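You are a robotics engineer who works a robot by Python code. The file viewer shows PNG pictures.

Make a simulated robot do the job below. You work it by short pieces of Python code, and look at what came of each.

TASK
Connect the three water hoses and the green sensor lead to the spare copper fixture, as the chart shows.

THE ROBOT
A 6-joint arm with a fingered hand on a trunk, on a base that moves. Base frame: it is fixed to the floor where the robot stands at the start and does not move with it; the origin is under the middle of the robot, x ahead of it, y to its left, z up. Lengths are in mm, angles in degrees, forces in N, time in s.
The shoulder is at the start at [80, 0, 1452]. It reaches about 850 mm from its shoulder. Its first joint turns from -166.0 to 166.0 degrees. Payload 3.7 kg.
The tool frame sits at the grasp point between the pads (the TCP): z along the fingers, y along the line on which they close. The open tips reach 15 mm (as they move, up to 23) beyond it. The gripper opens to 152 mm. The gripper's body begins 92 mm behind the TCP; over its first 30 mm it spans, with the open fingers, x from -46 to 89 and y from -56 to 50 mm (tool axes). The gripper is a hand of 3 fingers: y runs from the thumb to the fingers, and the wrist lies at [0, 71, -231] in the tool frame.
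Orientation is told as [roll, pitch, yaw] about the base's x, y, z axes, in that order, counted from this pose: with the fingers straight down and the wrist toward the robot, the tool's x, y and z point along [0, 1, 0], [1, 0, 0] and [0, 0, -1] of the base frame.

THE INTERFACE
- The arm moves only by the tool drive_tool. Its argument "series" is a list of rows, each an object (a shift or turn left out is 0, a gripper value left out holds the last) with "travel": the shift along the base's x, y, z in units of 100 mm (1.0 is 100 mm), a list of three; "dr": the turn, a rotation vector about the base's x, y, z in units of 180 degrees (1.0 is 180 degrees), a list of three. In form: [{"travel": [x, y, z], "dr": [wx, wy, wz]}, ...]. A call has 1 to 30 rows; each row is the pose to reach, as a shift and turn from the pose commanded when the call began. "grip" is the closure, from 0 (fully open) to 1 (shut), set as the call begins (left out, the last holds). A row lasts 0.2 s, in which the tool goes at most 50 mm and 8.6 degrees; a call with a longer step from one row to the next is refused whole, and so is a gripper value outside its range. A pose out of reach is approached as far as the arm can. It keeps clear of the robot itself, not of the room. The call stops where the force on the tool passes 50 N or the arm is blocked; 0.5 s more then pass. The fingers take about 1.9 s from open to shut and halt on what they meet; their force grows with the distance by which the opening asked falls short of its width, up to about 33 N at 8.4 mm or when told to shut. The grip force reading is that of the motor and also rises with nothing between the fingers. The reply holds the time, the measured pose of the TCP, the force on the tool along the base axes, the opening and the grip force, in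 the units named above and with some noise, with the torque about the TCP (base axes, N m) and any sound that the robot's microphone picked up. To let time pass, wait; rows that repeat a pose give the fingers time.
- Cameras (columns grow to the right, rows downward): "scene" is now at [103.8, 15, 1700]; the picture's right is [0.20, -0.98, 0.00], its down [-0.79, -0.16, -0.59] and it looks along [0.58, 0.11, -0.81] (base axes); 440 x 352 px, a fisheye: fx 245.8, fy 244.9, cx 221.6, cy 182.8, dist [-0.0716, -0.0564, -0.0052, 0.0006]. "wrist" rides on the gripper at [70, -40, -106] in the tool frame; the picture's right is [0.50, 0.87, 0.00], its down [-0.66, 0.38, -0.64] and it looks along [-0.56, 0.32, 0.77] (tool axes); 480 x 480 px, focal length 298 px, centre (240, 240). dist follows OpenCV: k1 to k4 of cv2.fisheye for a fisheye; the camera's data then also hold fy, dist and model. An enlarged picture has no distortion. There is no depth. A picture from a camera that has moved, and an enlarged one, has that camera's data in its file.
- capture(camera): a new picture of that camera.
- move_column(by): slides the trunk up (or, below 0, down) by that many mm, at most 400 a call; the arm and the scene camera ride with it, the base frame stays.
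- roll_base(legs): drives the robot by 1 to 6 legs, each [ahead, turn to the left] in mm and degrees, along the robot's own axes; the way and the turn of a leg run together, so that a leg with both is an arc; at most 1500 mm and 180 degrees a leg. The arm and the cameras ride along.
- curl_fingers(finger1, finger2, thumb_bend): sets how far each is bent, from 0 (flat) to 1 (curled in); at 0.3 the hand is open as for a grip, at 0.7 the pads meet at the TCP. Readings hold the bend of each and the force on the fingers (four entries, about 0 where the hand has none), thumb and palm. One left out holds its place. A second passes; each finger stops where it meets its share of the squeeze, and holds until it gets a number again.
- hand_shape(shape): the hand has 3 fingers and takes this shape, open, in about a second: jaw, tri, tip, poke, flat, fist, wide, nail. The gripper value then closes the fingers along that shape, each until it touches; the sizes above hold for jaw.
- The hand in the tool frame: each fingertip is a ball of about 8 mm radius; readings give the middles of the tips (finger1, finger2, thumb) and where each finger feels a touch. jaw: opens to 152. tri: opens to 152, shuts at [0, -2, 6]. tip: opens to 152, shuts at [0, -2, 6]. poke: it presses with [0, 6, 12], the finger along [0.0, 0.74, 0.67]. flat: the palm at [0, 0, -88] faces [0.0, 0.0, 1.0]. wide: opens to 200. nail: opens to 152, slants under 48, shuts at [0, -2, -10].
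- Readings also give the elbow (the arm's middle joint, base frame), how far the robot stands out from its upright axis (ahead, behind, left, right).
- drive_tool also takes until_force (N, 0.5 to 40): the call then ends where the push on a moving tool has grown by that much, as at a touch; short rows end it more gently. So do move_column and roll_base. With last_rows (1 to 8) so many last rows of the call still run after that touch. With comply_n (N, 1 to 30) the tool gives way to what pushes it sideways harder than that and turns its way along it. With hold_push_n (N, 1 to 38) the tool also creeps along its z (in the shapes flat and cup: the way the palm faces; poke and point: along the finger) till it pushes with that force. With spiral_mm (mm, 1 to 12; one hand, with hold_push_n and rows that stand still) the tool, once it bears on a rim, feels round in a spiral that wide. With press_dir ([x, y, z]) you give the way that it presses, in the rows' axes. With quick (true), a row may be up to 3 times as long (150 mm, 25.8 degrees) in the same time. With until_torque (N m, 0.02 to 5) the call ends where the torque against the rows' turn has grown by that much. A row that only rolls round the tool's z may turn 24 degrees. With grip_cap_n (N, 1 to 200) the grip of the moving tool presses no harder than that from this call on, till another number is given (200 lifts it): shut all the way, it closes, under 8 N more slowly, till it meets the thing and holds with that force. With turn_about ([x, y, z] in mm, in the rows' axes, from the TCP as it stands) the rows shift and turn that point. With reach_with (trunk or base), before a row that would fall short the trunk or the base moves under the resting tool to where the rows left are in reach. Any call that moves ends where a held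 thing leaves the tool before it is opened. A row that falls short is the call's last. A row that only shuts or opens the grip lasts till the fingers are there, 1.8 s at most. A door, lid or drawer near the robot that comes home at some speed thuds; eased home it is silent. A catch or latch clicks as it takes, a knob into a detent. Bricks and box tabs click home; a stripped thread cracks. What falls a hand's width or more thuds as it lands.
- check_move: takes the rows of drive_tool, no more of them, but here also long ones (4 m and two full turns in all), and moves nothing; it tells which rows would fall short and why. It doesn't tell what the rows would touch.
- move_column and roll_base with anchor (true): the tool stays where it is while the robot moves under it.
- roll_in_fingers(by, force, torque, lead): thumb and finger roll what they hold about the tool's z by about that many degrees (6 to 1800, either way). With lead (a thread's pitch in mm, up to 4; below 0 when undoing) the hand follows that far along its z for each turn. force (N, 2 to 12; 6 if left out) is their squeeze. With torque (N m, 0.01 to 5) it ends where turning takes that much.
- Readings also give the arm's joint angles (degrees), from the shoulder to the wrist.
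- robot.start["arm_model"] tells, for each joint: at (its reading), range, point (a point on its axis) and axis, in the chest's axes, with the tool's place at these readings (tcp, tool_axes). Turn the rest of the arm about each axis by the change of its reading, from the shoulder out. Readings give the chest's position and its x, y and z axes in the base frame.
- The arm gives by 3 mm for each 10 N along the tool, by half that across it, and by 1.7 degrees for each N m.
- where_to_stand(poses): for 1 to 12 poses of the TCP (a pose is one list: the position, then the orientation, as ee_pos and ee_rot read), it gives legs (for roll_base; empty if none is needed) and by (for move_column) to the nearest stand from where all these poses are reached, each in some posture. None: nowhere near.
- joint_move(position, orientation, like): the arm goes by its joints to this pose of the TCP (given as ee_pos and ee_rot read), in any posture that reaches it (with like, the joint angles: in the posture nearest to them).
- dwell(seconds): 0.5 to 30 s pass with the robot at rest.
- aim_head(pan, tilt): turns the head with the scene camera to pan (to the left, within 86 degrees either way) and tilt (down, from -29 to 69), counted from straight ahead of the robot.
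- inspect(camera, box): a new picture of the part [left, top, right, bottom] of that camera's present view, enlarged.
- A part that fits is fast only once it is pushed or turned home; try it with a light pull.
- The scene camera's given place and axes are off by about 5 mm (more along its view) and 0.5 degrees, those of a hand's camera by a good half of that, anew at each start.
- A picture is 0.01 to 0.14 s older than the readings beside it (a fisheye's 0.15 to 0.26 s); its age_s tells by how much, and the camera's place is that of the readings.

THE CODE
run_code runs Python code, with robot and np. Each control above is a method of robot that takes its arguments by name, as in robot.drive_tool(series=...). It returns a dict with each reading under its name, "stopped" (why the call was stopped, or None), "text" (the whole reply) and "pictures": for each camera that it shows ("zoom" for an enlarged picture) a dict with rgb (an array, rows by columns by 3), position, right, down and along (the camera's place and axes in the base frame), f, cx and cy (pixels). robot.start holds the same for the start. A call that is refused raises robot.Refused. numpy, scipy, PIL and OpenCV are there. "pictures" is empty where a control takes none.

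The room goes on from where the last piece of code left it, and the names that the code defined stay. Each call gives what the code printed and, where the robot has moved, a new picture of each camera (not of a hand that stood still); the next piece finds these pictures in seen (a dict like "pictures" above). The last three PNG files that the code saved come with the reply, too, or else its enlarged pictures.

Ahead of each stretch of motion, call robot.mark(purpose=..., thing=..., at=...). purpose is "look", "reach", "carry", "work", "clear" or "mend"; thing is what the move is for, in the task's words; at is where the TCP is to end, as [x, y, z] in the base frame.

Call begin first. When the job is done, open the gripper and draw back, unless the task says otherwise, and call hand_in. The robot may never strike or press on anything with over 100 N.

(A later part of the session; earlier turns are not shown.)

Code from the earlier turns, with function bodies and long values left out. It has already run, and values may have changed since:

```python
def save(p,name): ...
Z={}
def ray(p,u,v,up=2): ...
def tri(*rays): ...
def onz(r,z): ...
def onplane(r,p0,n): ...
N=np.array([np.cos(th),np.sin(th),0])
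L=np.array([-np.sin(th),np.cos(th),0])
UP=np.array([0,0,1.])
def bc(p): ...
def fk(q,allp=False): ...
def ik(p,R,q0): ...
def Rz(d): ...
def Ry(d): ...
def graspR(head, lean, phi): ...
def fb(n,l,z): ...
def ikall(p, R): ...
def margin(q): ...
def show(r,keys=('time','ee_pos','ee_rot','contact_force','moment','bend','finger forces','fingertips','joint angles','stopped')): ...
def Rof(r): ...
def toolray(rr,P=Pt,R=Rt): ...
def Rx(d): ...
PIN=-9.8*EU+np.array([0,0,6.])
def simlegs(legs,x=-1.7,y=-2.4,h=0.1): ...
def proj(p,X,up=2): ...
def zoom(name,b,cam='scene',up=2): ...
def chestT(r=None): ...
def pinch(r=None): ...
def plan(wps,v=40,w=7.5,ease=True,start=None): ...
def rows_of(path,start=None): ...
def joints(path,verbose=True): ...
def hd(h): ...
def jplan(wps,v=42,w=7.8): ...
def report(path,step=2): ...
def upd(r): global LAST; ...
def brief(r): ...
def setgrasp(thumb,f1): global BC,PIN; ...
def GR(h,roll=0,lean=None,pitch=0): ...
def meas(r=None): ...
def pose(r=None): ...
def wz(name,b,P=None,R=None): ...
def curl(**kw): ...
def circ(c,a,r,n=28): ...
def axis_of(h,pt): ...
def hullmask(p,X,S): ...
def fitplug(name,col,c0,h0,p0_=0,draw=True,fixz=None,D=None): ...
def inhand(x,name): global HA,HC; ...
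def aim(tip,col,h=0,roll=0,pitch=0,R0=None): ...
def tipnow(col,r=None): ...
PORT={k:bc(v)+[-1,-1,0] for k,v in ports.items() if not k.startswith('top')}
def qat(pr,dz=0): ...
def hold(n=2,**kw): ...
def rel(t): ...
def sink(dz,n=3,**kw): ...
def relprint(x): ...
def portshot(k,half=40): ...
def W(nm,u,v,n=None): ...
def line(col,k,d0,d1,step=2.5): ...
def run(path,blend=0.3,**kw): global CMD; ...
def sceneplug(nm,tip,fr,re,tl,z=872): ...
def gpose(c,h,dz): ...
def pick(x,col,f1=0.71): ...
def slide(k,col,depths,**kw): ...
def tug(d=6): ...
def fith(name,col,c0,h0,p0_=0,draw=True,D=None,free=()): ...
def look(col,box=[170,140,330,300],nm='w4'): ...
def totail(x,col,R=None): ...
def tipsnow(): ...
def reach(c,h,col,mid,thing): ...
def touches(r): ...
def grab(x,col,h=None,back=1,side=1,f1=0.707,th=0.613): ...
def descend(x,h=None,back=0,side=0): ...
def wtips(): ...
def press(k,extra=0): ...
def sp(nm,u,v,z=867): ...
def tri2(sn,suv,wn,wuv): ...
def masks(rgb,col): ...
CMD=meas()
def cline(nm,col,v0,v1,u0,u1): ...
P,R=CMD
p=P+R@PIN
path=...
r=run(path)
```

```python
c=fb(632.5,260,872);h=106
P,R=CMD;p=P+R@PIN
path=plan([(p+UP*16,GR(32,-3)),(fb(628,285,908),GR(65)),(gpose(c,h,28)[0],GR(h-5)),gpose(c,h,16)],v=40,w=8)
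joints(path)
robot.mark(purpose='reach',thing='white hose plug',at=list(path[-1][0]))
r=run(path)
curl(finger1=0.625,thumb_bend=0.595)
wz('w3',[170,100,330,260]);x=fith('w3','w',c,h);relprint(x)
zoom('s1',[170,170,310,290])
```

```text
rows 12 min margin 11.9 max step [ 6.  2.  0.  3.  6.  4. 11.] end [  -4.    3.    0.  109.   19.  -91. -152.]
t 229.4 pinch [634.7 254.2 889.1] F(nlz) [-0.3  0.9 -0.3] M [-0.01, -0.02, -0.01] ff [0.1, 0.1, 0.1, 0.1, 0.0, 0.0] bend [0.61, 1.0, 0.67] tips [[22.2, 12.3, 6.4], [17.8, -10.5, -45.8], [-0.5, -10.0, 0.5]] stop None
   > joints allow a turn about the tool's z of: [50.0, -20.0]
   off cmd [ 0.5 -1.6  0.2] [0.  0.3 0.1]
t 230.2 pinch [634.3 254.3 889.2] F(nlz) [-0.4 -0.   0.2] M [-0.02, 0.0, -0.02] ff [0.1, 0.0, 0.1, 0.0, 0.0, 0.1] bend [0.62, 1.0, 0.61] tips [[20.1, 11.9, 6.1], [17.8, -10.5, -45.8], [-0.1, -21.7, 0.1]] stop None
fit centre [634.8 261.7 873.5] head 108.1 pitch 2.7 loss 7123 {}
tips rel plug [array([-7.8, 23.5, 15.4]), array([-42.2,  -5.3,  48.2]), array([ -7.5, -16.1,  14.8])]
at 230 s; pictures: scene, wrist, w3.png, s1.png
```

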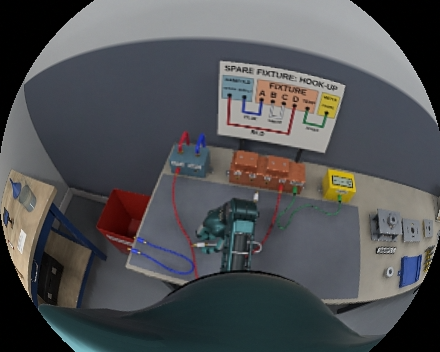

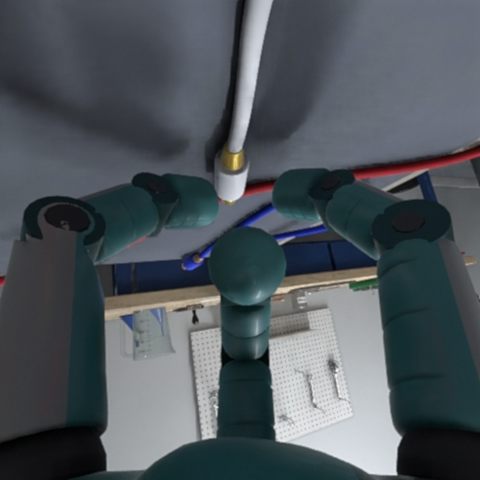

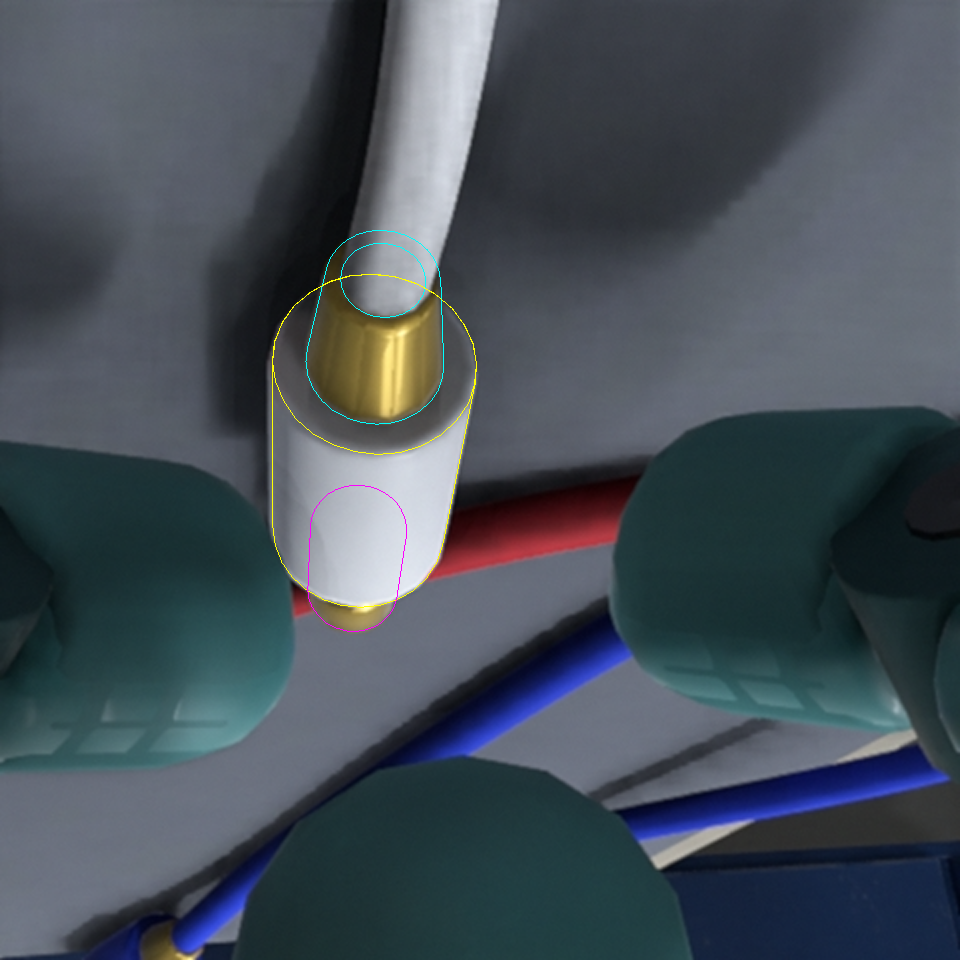

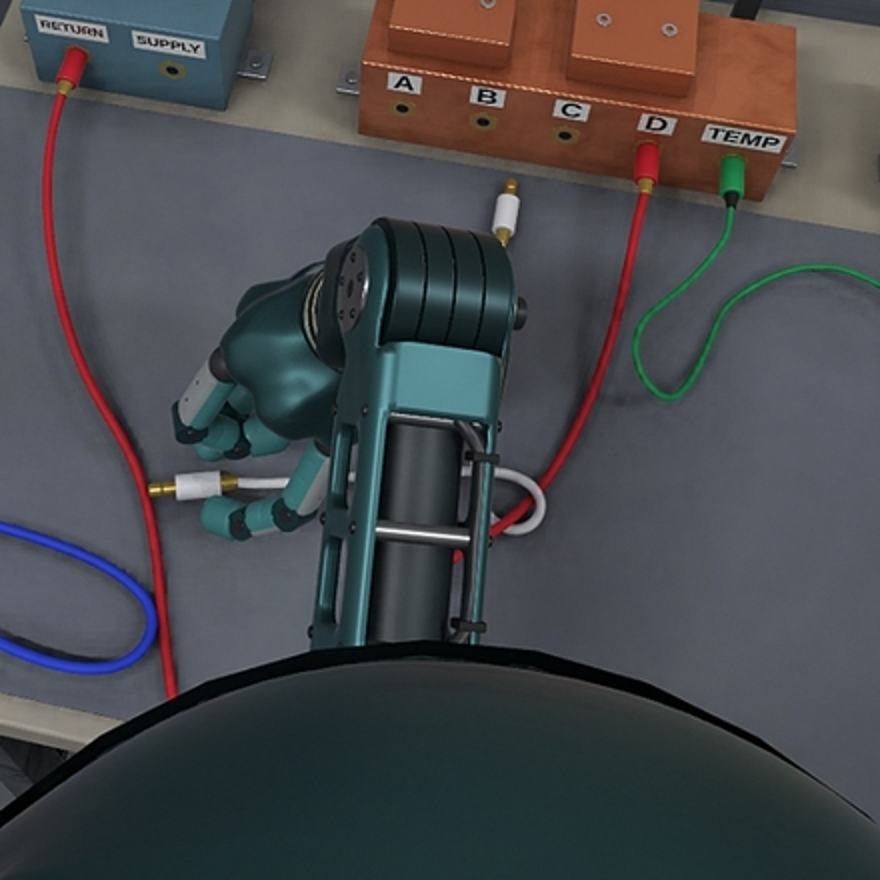

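```python
def grab(x,col,h=None,back=0,side=0.5,z=872.0):
    h=x[3] if h is None else h
    t,R=gpose(x[:3]-hd(h)*back+hd(h+90)*side,h,0);t[2]=z
    run(plan([(t+[0,0,6],R),(t,R)],v=3.5,w=3,ease=False)+[(t-R@PIN,R)],until_force=2.5)
    zz=pinch()[2];zm=(meas()[0]+meas()[1]@PIN)[2]
    if zm>873.4:
        P,R=CMD;run([(P-UP*(zm-872.2),R)]*2)
    wtips()
    r=curl(finger1=0.715,thumb_bend=0.615);wtips()
    if r['finger forces'][0]<1 and r['bend'][0]<0.69: r=curl(finger1=0.715,thumb_bend=0.615);wtips()
    wz('w4',[170,120,330,280]);x=fith('w4',col,x[:3]+hd(h-90)*3,h-8);relprint(x);inhand(x,'w4');return x
x=grab(x,'w',h=107)
```

```text
t 232.1 pinch [636.6 257.1 873.4] F(nlz) [ 0.  -0.3 -0.4] M [0.0, 0.04, 0.02] ff [0.0, 0.0, 0.0, 0.0, 0.0, 0.0] bend [0.62, 1.0, 0.59] tips [[21.9, 11.6, 6.1], [17.8, -10.5, -45.8], [0.1, -21.0, -2.2]] stop stopped in row 6: the force on the tool changed by as much as was asked; the commanded pose now lies on the row's line, as far along as the tool got
   > joints allow a turn about the tool's z of: [50.0, -10.0]
   > stopped in row 6: the force on the tool changed by as much as was asked; the commanded pose now lies on the row's line, as far along as the tool got
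   off cmd [ 0.5 -0.3  1.5] [ 0.   0.2 -0. ]
t 233.0 pinch [636.2 256.7 873. ] F(nlz) [-0.6 -0.7  1.5] M [-0.01, 0.06, 0.0] ff [2.1, 0.0, 0.0, 0.0, 0.0, 0.0] bend [0.63, 1.0, 0.59] tips [[18.9, 10.8, 6.7], [17.8, -10.5, -45.8], [-0.5, -20.5, -2.0]] stop None
   > touch: [[21.8, 5.9, 16.7], -, -]
   > joints allow a turn about the tool's z of: [50.0, -10.0]
   off cmd [-0.4 -0.4  0.8] [-0.   0.1 -0. ]
world z: f1 872.5 th 874.6 [array([ 2.9, -4.9, 10. ]), None, None]
t 234.3 pinch [635.8 257.  871.4] F(nlz) [-0.2 -0.4  1.5] M [0.01, 0.03, -0.01] ff [6.0, 0.1, 0.1, 0.0, 4.4, 0.0] bend [0.67, 1.0, 0.59] tips [[11.2, 6.5, 7.6], [17.8, -10.5, -45.8], [0.4, -17.3, -5.0]] stop None
   > touch: [[10.2, 1.1, 9.2], -, [5.0, -12.7, 3.3]]
world z: f1 871.7 th 876.4 [array([-1. , -5.4,  1.6]), None, array([4.6, 4.6, 8.3])]
fit centre [635.4 262.7 875.4] head 103.6 pitch 5.9 loss 8310 {}
tips rel plug [array([-4.1, 12.7, -2.7]), array([-40.2, -11.1,  29.6]), array([ -8.1, -15.4,   1.9])]
in hand: off [ 5.7 -0.6  3. ] yaw -3.4 pitch 5.8
at 234 s; pictures: scene, wrist, w4.png
```

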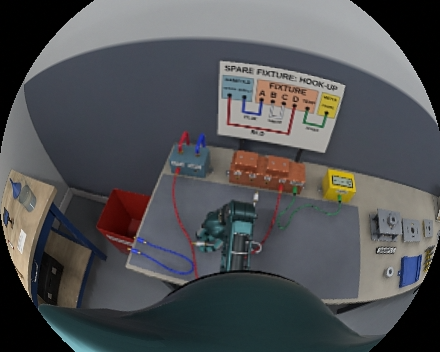

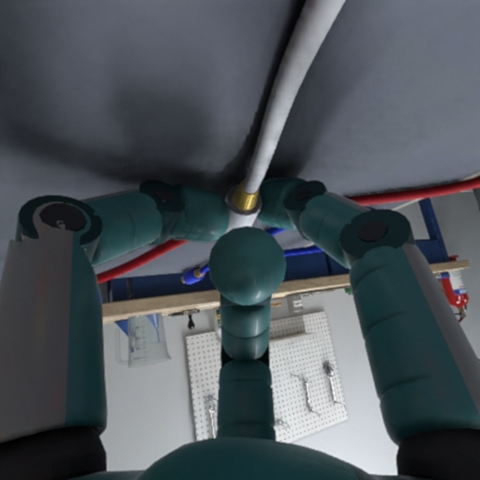

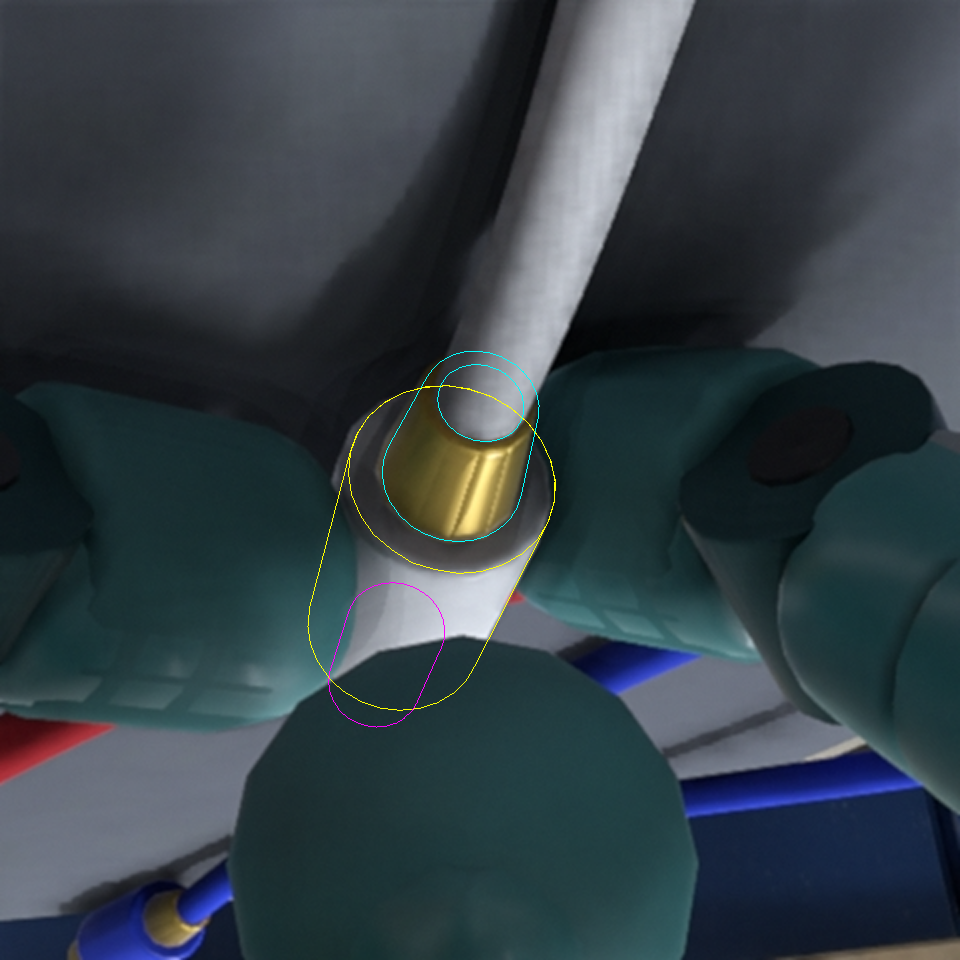

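```python
P,R=CMD;p=P+R@PIN
path=plan([(p+UP*3,R),(p+UP*9+N*6,GR(104)),(fb(705,272,886),GR(86)),(fb(775,258,886),GR(64)),(fb(838,215,884),GR(44))],v=17,w=5)
joints(path)
robot.mark(purpose='mend',thing='white hose: give it slack',at=list(path[-1][0]))
r=run(path+[path[-1]]*2);wtips()
if not r['stopped']: x=look('w',[170,120,330,280])
zoom('s1',[190,170,310,280])
```

```text
rows 16 min margin 19.6 max step [1. 1. 0. 2. 2. 1. 5.] end [ -4.  20.   0.  85.  -9. -78. -95.]
t 238.1 pinch [838.  217.2 883.8] F(nlz) [-0.7 -0.2 -0.5] M [0.01, -0.01, -0.02] ff [5.1, 0.0, 0.0, 0.0, 4.6, 0.0] bend [0.63, 1.0, 0.64] tips [[17.2, 9.6, 10.7], [17.8, -10.5, -45.8], [0.5, -10.4, -2.7]] stop None
   > touch: [[13.9, 4.5, 9.0], -, [5.0, -6.7, 6.1]]
   > joints allow a turn about the tool's z of: [280.0, -60.0]
   off cmd [-0.   2.2 -0.1] [-0.  -0.1 -0. ]
world z: f1 880.3 th 889.9 [array([-3.3, -5.1, -1.7]), None, array([4.5, 3.7, 8.8])]
fit centre [841.2 227.1 885.1] head 43.2 pitch 16.2 loss 7381 {}
tips rel plug [array([-10.6,  11.9,  -4.7]), array([-37.6, -15.2,  31.5]), array([ -8.5, -14.7,   4.8])]
in hand: off [10.3  6.   1.2] yaw -0.8 pitch 16.2
nose tip [861.8 246.5 893.4]
at 242 s; pictures: scene, wrist, w4.png, s1.png
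```

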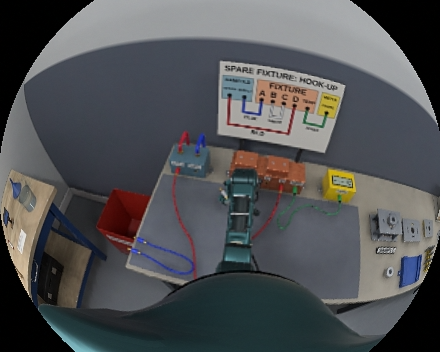

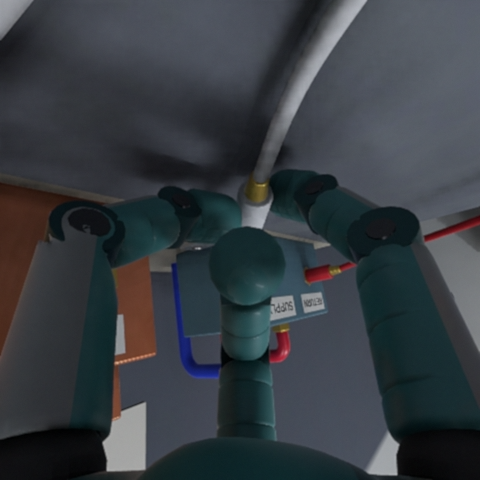

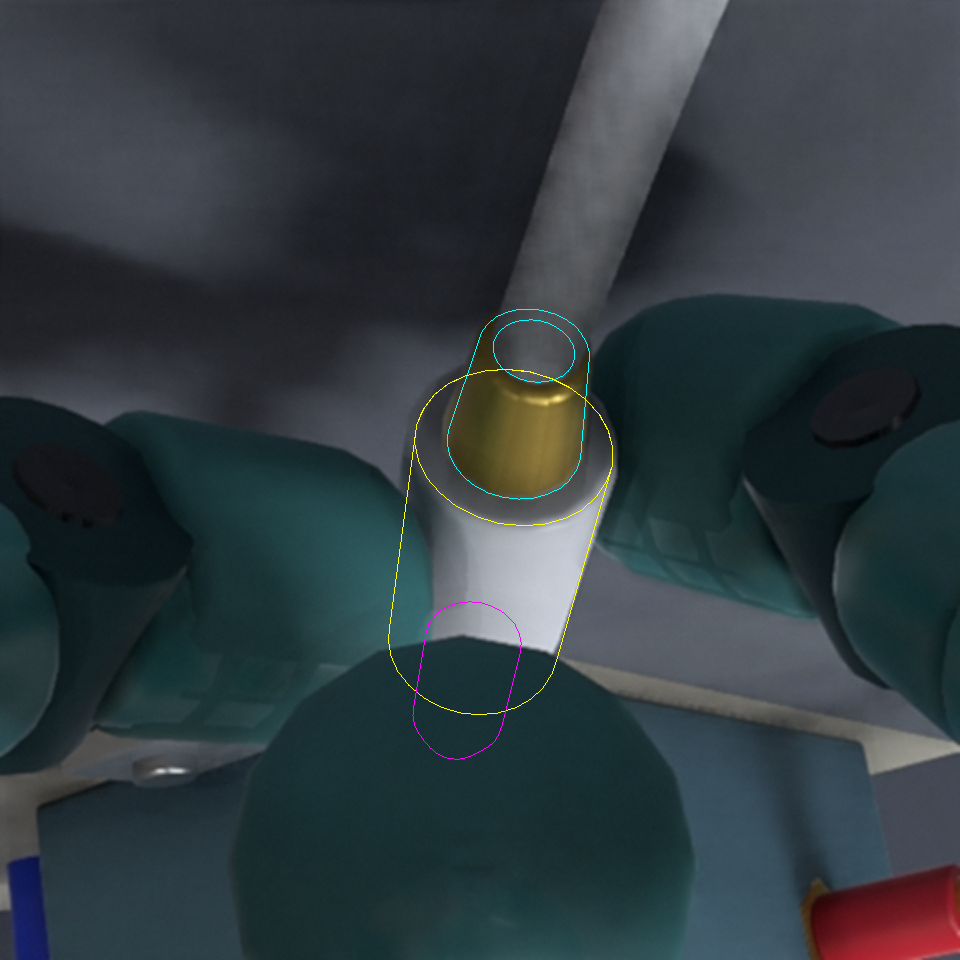

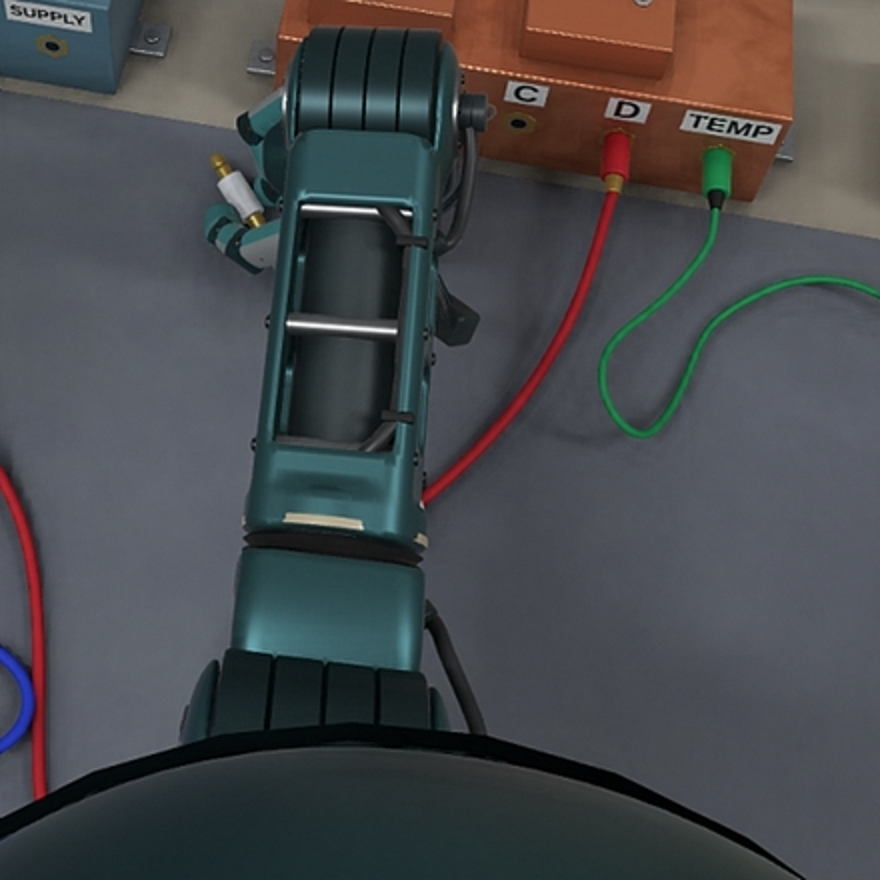

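```python
P,R=CMD
r=run([(P-UP*d-hd(43)*b,R) for d,b in ((3,2),(6,4),(7,5))],until_force=2)
curl(finger1=0.6,thumb_bend=0.595)
wz('w3',[170,100,330,260]);x1=fith('w3','w',fb(836,222,872),43);relprint(x1)
P,R=CMD;p=P+R@PIN
path=plan([(p+UP*20,R),(fb(832,170,905),GR(25)),(fb(835,125,900),GR(5))],v=35,w=8)
joints(path)
robot.mark(purpose='reach',thing='white hose plug',at=list(path[-1][0]))
r=run(path)
wz('w4',[110,60,350,300])
```

```text
t 247.3 pinch [835.5 212.2 875.8] F(nlz) [ 0.3  0.2 -0.4] M [0.02, 0.01, -0.01] ff [5.0, 0.0, 0.0, 0.1, 4.9, 0.0] bend [0.63, 1.0, 0.64] tips [[17.2, 9.6, 10.7], [17.8, -10.5, -45.8], [0.5, -10.4, -2.7]] stop None
   > touch: [[13.7, 4.7, 8.7], -, [4.3, -7.4, 6.6]]
   > joints allow a turn about the tool's z of: [280.0, -60.0]
   off cmd [ 1.2 -0.  -1.2] [0.  0.2 0.2]
t 248.2 pinch [833.8 212.8 876. ] F(nlz) [0.  0.  0.2] M [0.0, 0.0, -0.03] ff [0.0, 0.0, 0.1, 0.0, 0.1, 0.1] bend [0.6, 1.0, 0.6] tips [[23.9, 13.6, 7.9], [17.8, -10.5, -45.8], [-0.3, -23.2, 1.3]] stop None
fit centre [839.9 217.8 872.5] head 34.9 pitch 6.1 loss 8831 {}
tips rel plug [array([-15.8,  21.8,   1.5]), array([-39.6, -16.6,  36.8]), array([ -5.2, -21.2,   1.8])]
rows 7 min margin 22.1 max step [1. 1. 0. 3. 3. 4. 7.] end [ -1.  17.   0.  94. -23. -93. -63.]
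t 250.1 pinch [834.2 125.  900.1] F(nlz) [-0.  -0.8  0. ] M [0.03, -0.01, 0.0] ff [0.0, 0.0, 0.0, 0.0, 0.0, 0.1] bend [0.6, 1.0, 0.6] tips [[23.9, 13.6, 7.9], [17.8, -10.5, -45.8], [-0.3, -23.2, 1.3]] stop None
   > joints allow a turn about the tool's z of: [250.0, -90.0]
   off cmd [-0.9 -0.   0.2] [ 0.1 -0.2  0. ]
at 250 s; pictures: scene, wrist, w3.png, w4.png
```

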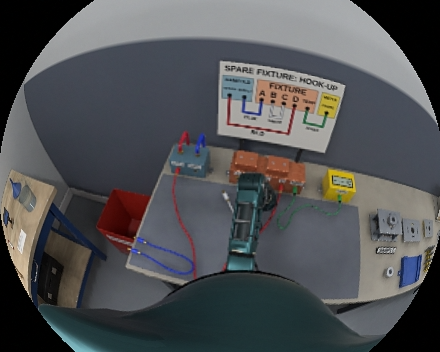

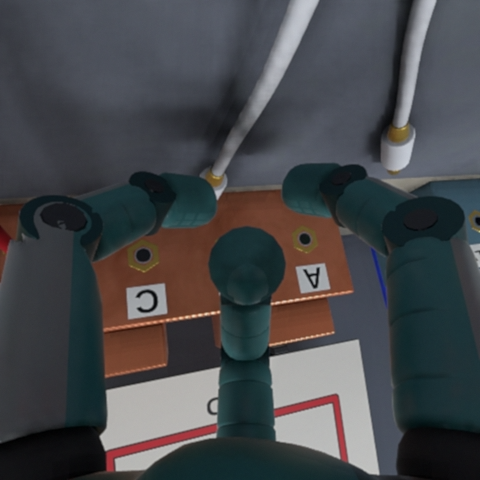

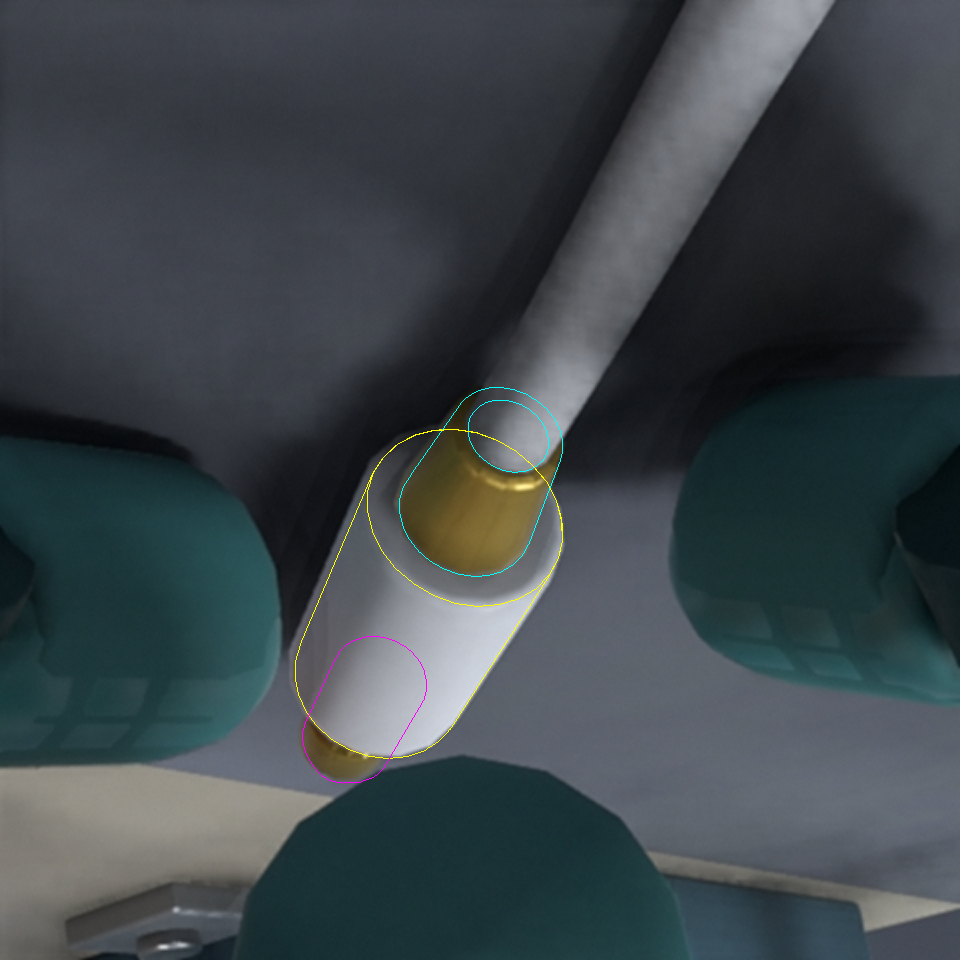

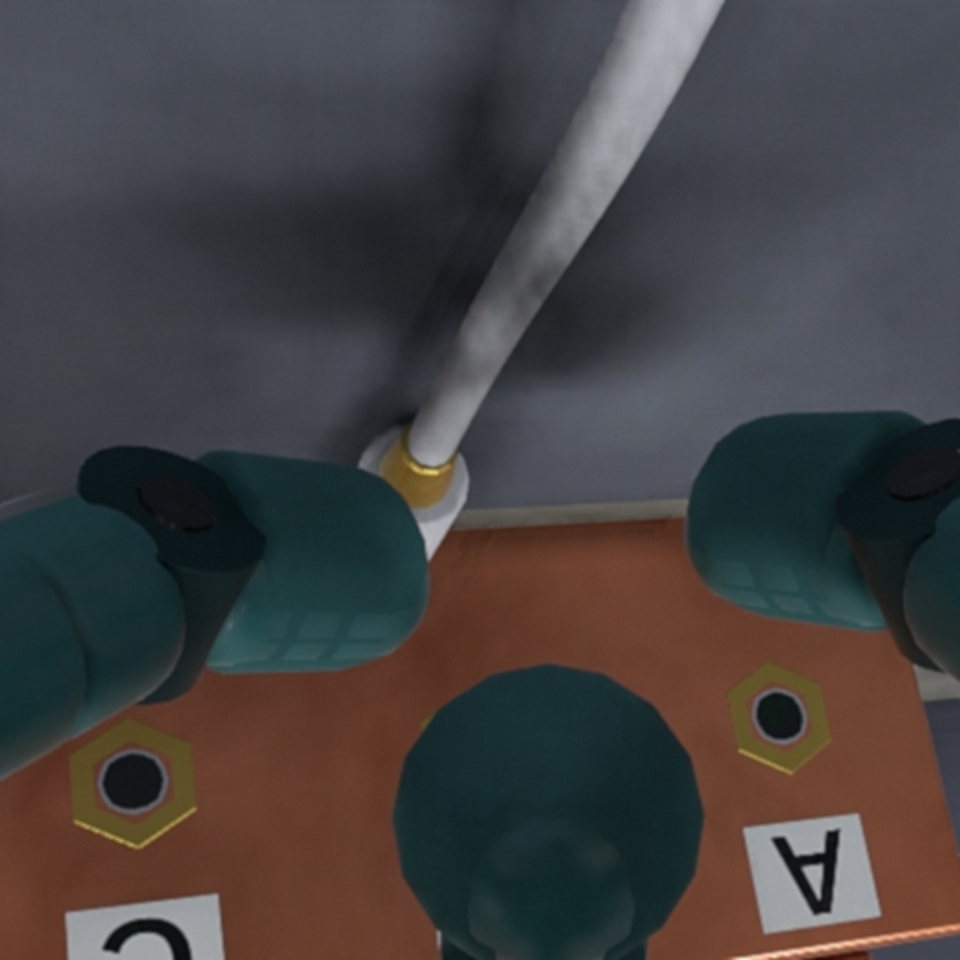

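```python
print('A',W('w4',780,716),W('w4',791,774),'C',W('w4',133,781),W('w4',137,849))
PORT['A']=(W('w4',780,716)+W('w4',791,774)-[0,0,10.45])/2
wz('w3',[150,120,280,250])
print(bc(onz(ray('w4',413,478),872.3)),bc(onz(ray('w4',433,443),872.3)))
x=fith('w3','w',onz(ray('w4',413,478),872.3)+hd(-10)*13,-10);relprint(x)
```

```text
A [906.  186.8 903.7] [906.  186.6 914.3] C [906.   76.8 903.7] [906.   76.7 914.4]
[869.3 120.4 872.3] [859.1 121.8 872.3]
fit centre [872.7 117.2 877.5] head -5.8 pitch 0.3 loss 4956 {}
tips rel plug [array([-47.7,  27.3,  20. ]), array([-74.1, -12.2,  55.2]), array([-35.8, -15.7,  20.3])]
at 250 s; pictures: w3.png
```

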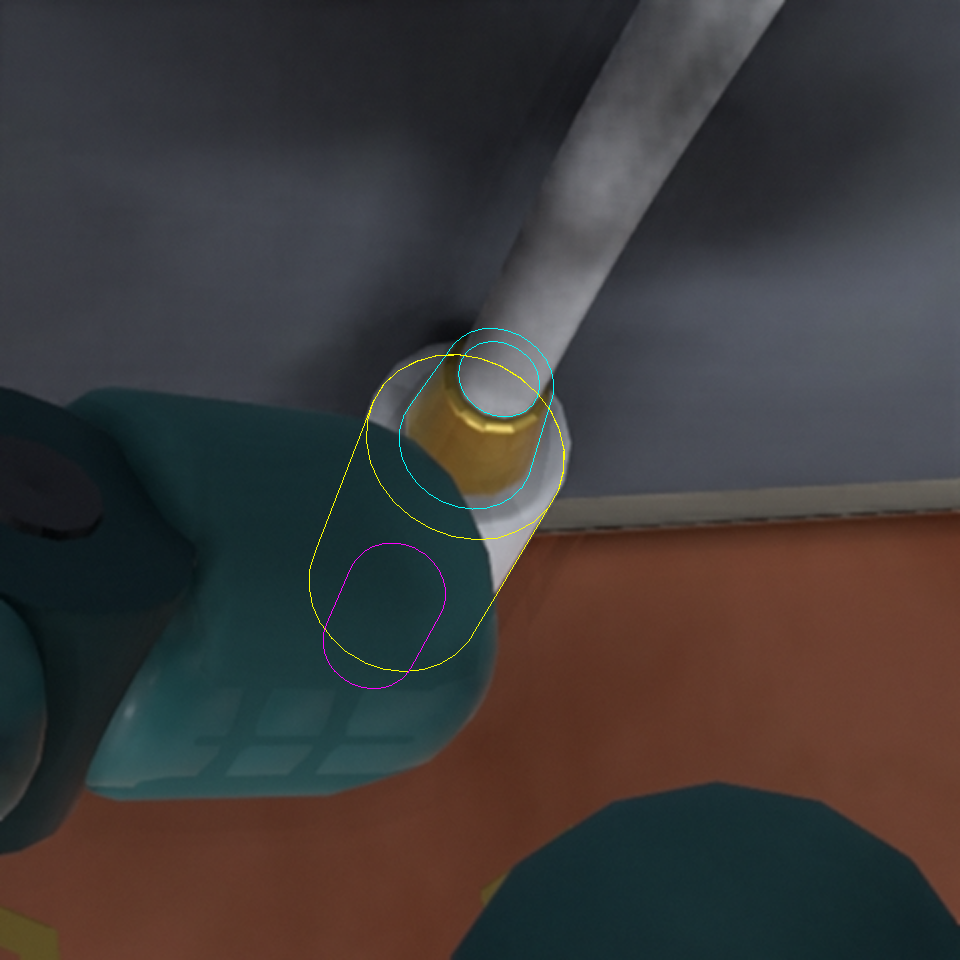

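```python
c=fb(874,117.3,873);h=-6
path=plan([gpose(c,h,17)],v=15,w=5);joints(path)
r=run(path,until_force=4)
curl(finger1=0.622,thumb_bend=0.597)
wz('w3',[170,100,330,260]);x=fith('w3','w',c,h);relprint(x)
```

```text
rows 4 min margin 22.2 max step [1. 2. 0. 4. 1. 0. 5.] end [ -2.  23.   0.  82. -26. -93. -50.]
t 252.0 pinch [870.  116.4 889.8] F(nlz) [1.2 0.1 0.8] M [-0.02, -0.01, 0.01] ff [0.1, 0.0, 0.1, 0.1, 0.0, 0.0] bend [0.6, 1.0, 0.6] tips [[23.9, 13.6, 7.9], [17.8, -10.5, -45.8], [-0.3, -23.2, 1.3]] stop None
   > joints allow a turn about the tool's z of: [230.0, -100.0]
   off cmd [ 0.5 -0.9 -0.2] [ 0.1  0.3 -0.1]
t 252.8 pinch [869.4 116.3 889.8] F(nlz) [-0.1  0.2 -0.2] M [0.01, 0.0, 0.03] ff [0.0, 0.1, 0.0, 0.1, 0.0, 0.0] bend [0.62, 1.0, 0.6] tips [[19.7, 12.3, 6.7], [17.8, -10.5, -45.8], [-0.3, -23.2, 1.3]] stop None
fit centre [874.7 118.8 872.9] head -2.7 pitch -4.6 loss 4706 {}
tips rel plug [array([-7.7, 19.3, 16.7]), array([-47.5,  -8.9,  49.8]), array([ -8.5, -21.6,  14.8])]
at 253 s; pictures: scene, wrist, w3.png
```

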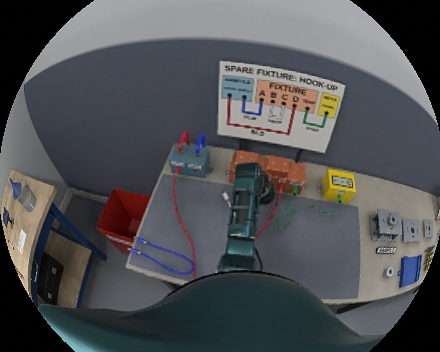

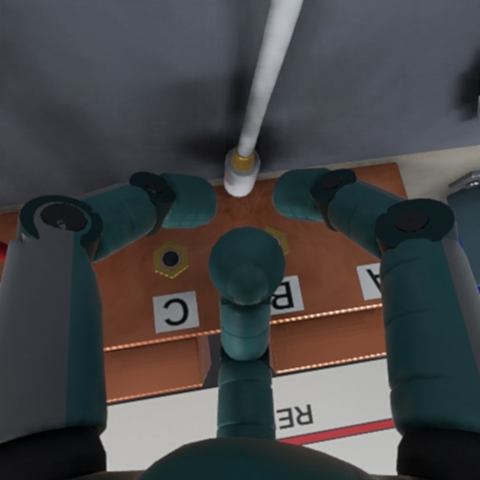

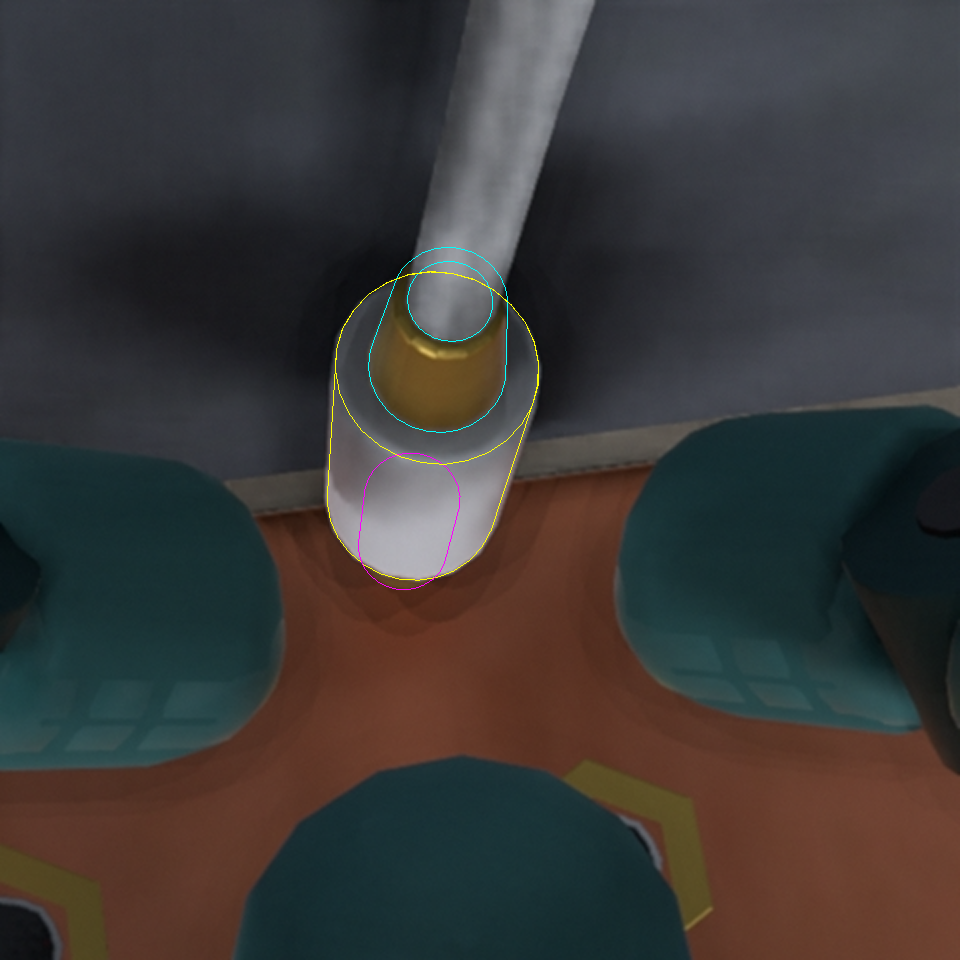

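```python
def grab(x,col,h=None,back=0,side=0.5,z=872.6,roll=0):
    h=x[3] if h is None else h
    t,R=gpose(x[:3]-hd(h)*back+hd(h+90)*side,h,0);t[2]=z;R=GR(h,roll)
    run(plan([(t+[0,0,6],R),(t,R)],v=3.5,w=3,ease=False),until_force=3)
    wtips()
    r=curl(finger1=0.715,thumb_bend=0.615);wtips()
    if r['finger forces'][0]<1 and r['bend'][0]<0.69: r=curl(finger1=0.715,thumb_bend=0.615);wtips()
    wz('w4',[170,120,330,280]);x=fith('w4',col,x[:3]+hd(h-90)*3,h-8);relprint(x);inhand(x,'w4');return x
x=grab(x,'w',h=-2,back=-0.5,z=872.8)
```

```text
t 254.3 pinch [869.2 119.5 872.1] F(nlz) [-0.2  0.6  0.8] M [0.01, 0.02, -0.01] ff [0.1, 0.0, 0.0, 0.0, 0.0, 0.0] bend [0.62, 1.0, 0.6] tips [[19.7, 12.3, 6.7], [17.8, -10.5, -45.8], [0.4, -22.3, 1.0]] stop None
   > joints allow a turn about the tool's z of: [240.0, -90.0]
   off cmd [-1.6  0.5 -0.6] [ 0.1 -0.1 -0.3]
world z: f1 871.9 th 870.2 [None, None, None]
t 255.6 pinch [869.5 119.9 871.8] F(nlz) [-0.3  0.2  0.4] M [-0.01, -0.01, 0.03] ff [8.9, 0.1, 0.1, 0.0, 9.8, 0.1] bend [0.7, 1.0, 0.6] tips [[6.2, 3.7, 7.2], [17.8, -10.5, -45.8], [-0.6, -19.5, -3.5]] stop None
   > touch: [[5.8, -1.3, 5.7], -, [3.6, -14.7, 3.6]]
world z: f1 873.5 th 875.1 [array([-0.4, -5. , -1.5]), None, array([4.2, 4.8, 7.1])]
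fit centre [880.3 113.7 872.9] head -13.7 pitch 0.0 loss 6012 {}
tips rel plug [array([-7.2, 11.3,  1.3]), array([-46.6, -13.8,  32.4]), array([ -9.9, -15. ,   3. ])]
in hand: off [10.2 -5.   0.3] yaw -11.6 pitch -0.0
at 256 s; pictures: scene, wrist, w4.png
```

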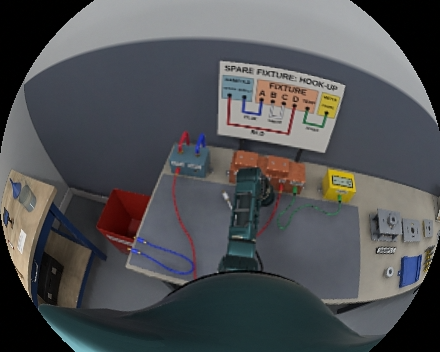

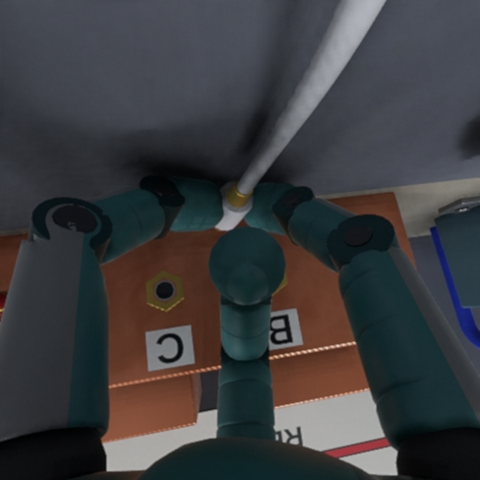

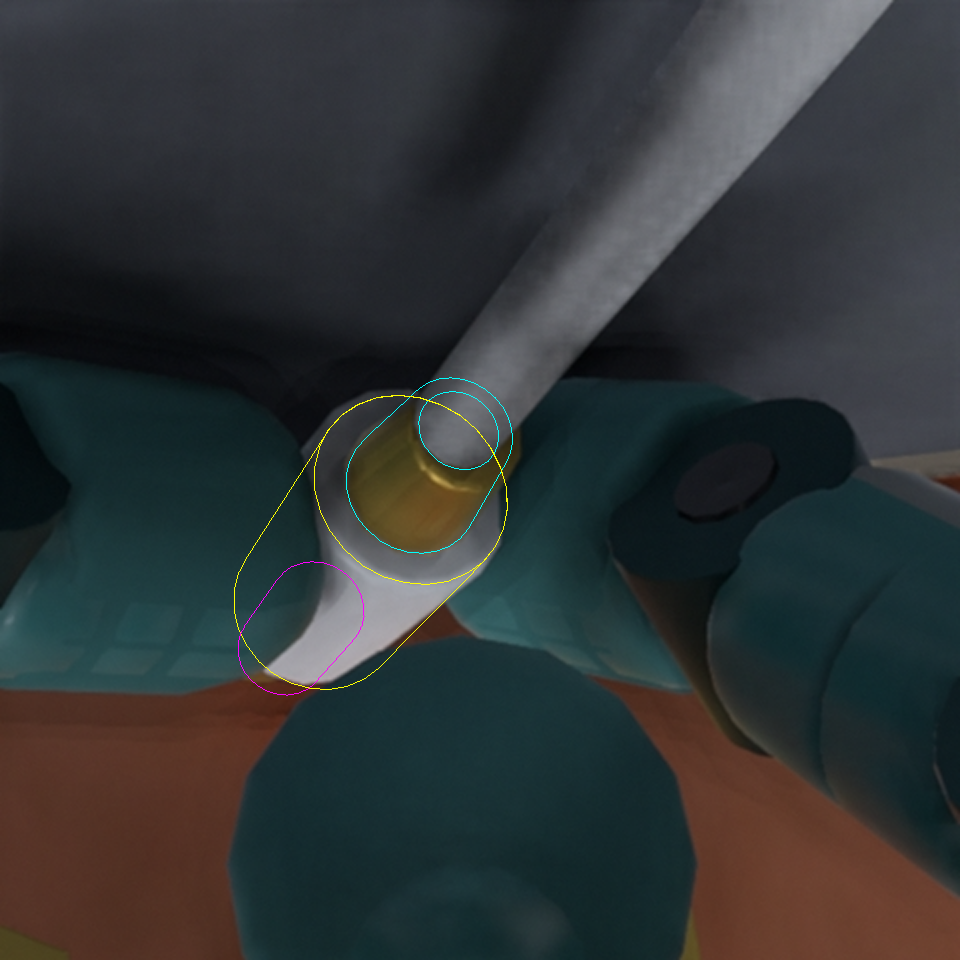

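```python
def alongray(x,name,d):
    y=x.copy();v=x[:3]-Z[name]['position'];y[:3]=x[:3]+v/np.linalg.norm(v)*d;return y
x=alongray(x,'w4',-3.5);x[4]=-1.5;x[3]=-15;inhand(x,'w4');print(bc(tipnow('w')))
PORT['C']=np.array([906,76.5,903.0])
P,R=CMD;p=P+R@PIN
end=aim(fb(*PORT['C'])-N*9,'w',roll=-4);print(bc(end[0]),qat(end))
path=plan([(p-N*4+UP*3,R),(p-N*10+UP*14-L*10,GR(3,-1)),end],v=10,w=4);joints(path)
robot.mark(purpose='carry',thing='white hose plug to fixture C',at=list(path[-1][0]))
r=run(path+[path[-1]]*2);wtips()
if not r['stopped']: x=look('w')
```

```text
in hand: off [ 6.9 -5.4  1.5] yaw -12.9 pitch -1.5
[905.4 105.8 873.3]
[859.6  80.1 901.1] [  6.  20.   0.  88. -21. -84. -76.]
rows 7 min margin 26.5 max step [2. 1. 0. 3. 1. 1. 5.] end [  6.  20.   0.  88. -21. -84. -76.]
t 258.2 pinch [859.   79.4 901.4] F(nlz) [-0.6  0.2 -0.3] M [-0.01, 0.0, -0.05] ff [12.2, 0.0, 0.0, 0.0, 12.1, 0.1] bend [0.68, 1.0, 0.62] tips [[9.0, 5.0, 8.7], [17.8, -10.5, -45.8], [0.5, -17.3, 0.5]] stop None
   > touch: [[7.6, -0.5, 7.0], -, [3.8, -12.6, 5.1]]
   > joints allow a turn about the tool's z of: [270.0, -80.0]
   off cmd [-0.7 -0.7  0.3] [-0.1 -0.3 -0.1]
world z: f1 900.4 th 903.0 [array([-1.4, -5.5, -1.7]), None, array([3.3, 4.7, 4.6])]
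fit centre [867.1  78.2 902.3] head 2.6 pitch 5.1 loss 4372 {}
tips rel plug [array([-5.2, 12.9, -2.1]), array([-41.4, -11.4,  31.7]), array([ -5.4, -12.1,   0.5])]
in hand: off [ 7.1 -3.5  0.8] yaw -10.7 pitch 3.7
nose tip [896.5  79.5 905. ]
at 259 s; pictures: scene, wrist, w4.png
```

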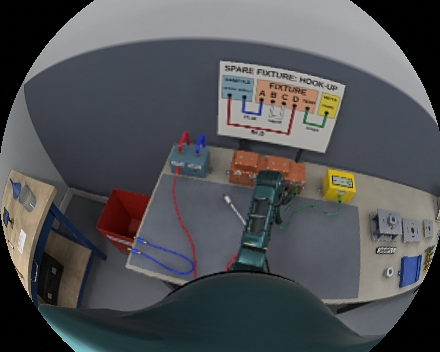

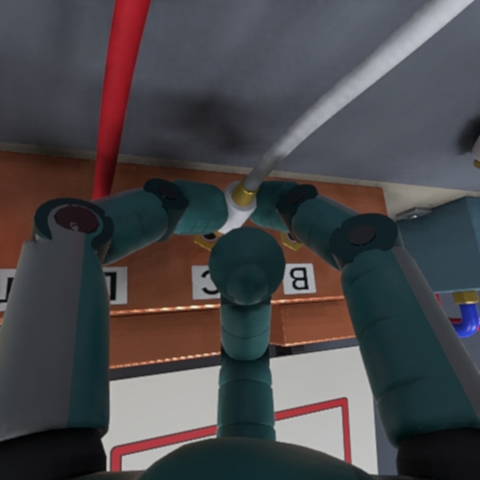

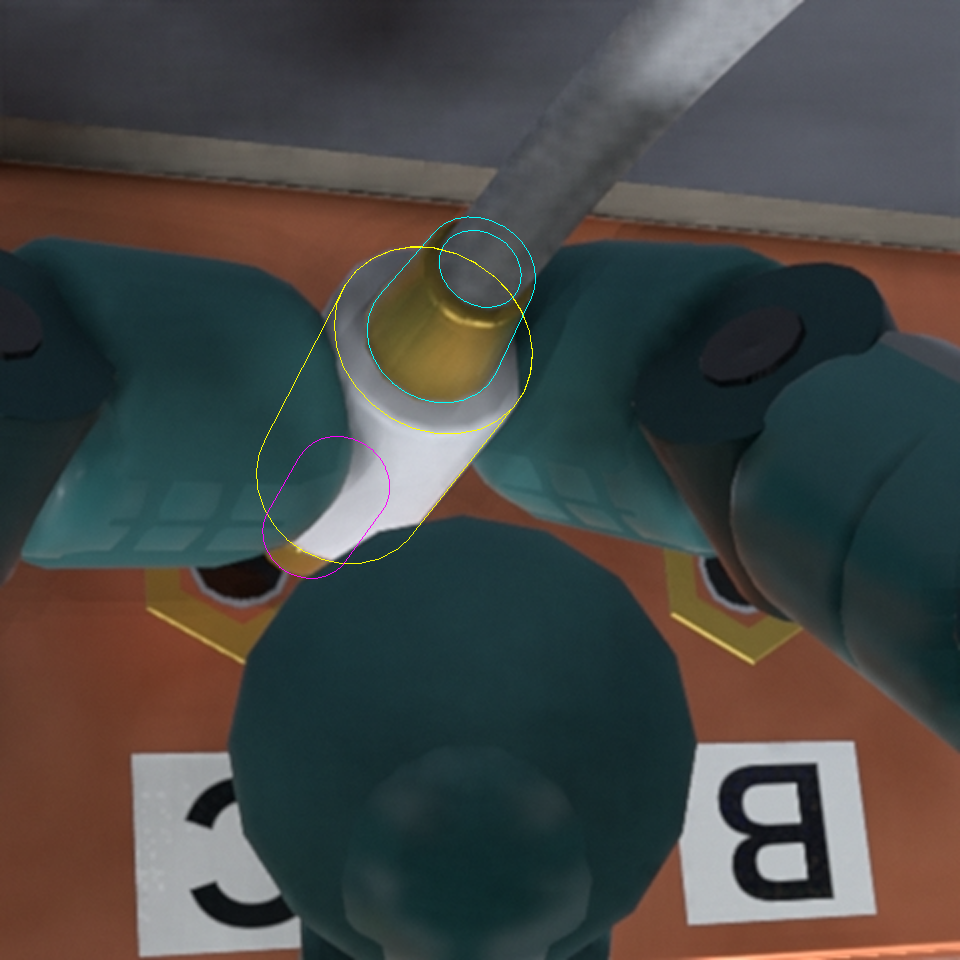

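```python
a=W('w4',147,608)-[0,-9.05,5.22];b=W('w4',132,754)-[0,-11.2,19.1];b_=W('w4',752,663)-[0,0,10.45];print(a,b,'B',b_)
PORT['C']=(a+b)/2;PORT['B']=b_
x[4]=4.3;inhand(x,'w4')
robot.mark(purpose='work',thing='white hose plug into fixture C',at=list(CMD[0]+N*22))
r=slide('C','w',(-7,-4.5,-2.5,-0.5,1.5,3.5,5.5,7.5,9.5,11.5,13,14.5),until_force=7);wtips()
wz('w4',[170,140,330,300],*meas());x=fith('w4','w',fb(887,76.5,902.5),0,1);relprint(x)
```

```text
[906.   76.5 902.9] [906.   76.8 902.8] B [906.  131.4 903. ]
in hand: off [ 7.1 -3.5  0.8] yaw -10.6 pitch 2.9
t 262.4 pinch [880.3  78.4 901.3] F(nlz) [-6.5  0.6 -1.6] M [-0.03, 0.07, -0.02] ff [10.6, 0.0, 0.0, 0.0, 10.7, 0.0] bend [0.67, 1.0, 0.62] tips [[9.5, 4.8, 8.2], [17.8, -10.5, -45.8], [0.9, -17.7, -1.4]] stop None
   > touch: [[8.5, -0.1, 7.0], -, [4.1, -13.3, 6.4]]
   > joints allow a turn about the tool's z of: [260.0, -80.0]
   off cmd [-3.  -0.3 -1. ] [0.1 0.2 0. ]
world z: f1 900.3 th 903.9 [array([-1. , -4.9, -1.2]), None, array([3.2, 4.4, 7.8])]
fit centre [887.   76.5 901.9] head -2.4 pitch 5.5 loss 6898 {}
tips rel plug [array([-2.5, 12.8, -0.6]), array([-33.8, -12.9,  35.9]), array([ -2. , -12.8,   3.1])]
at 262 s; pictures: scene, wrist, w4.png
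```

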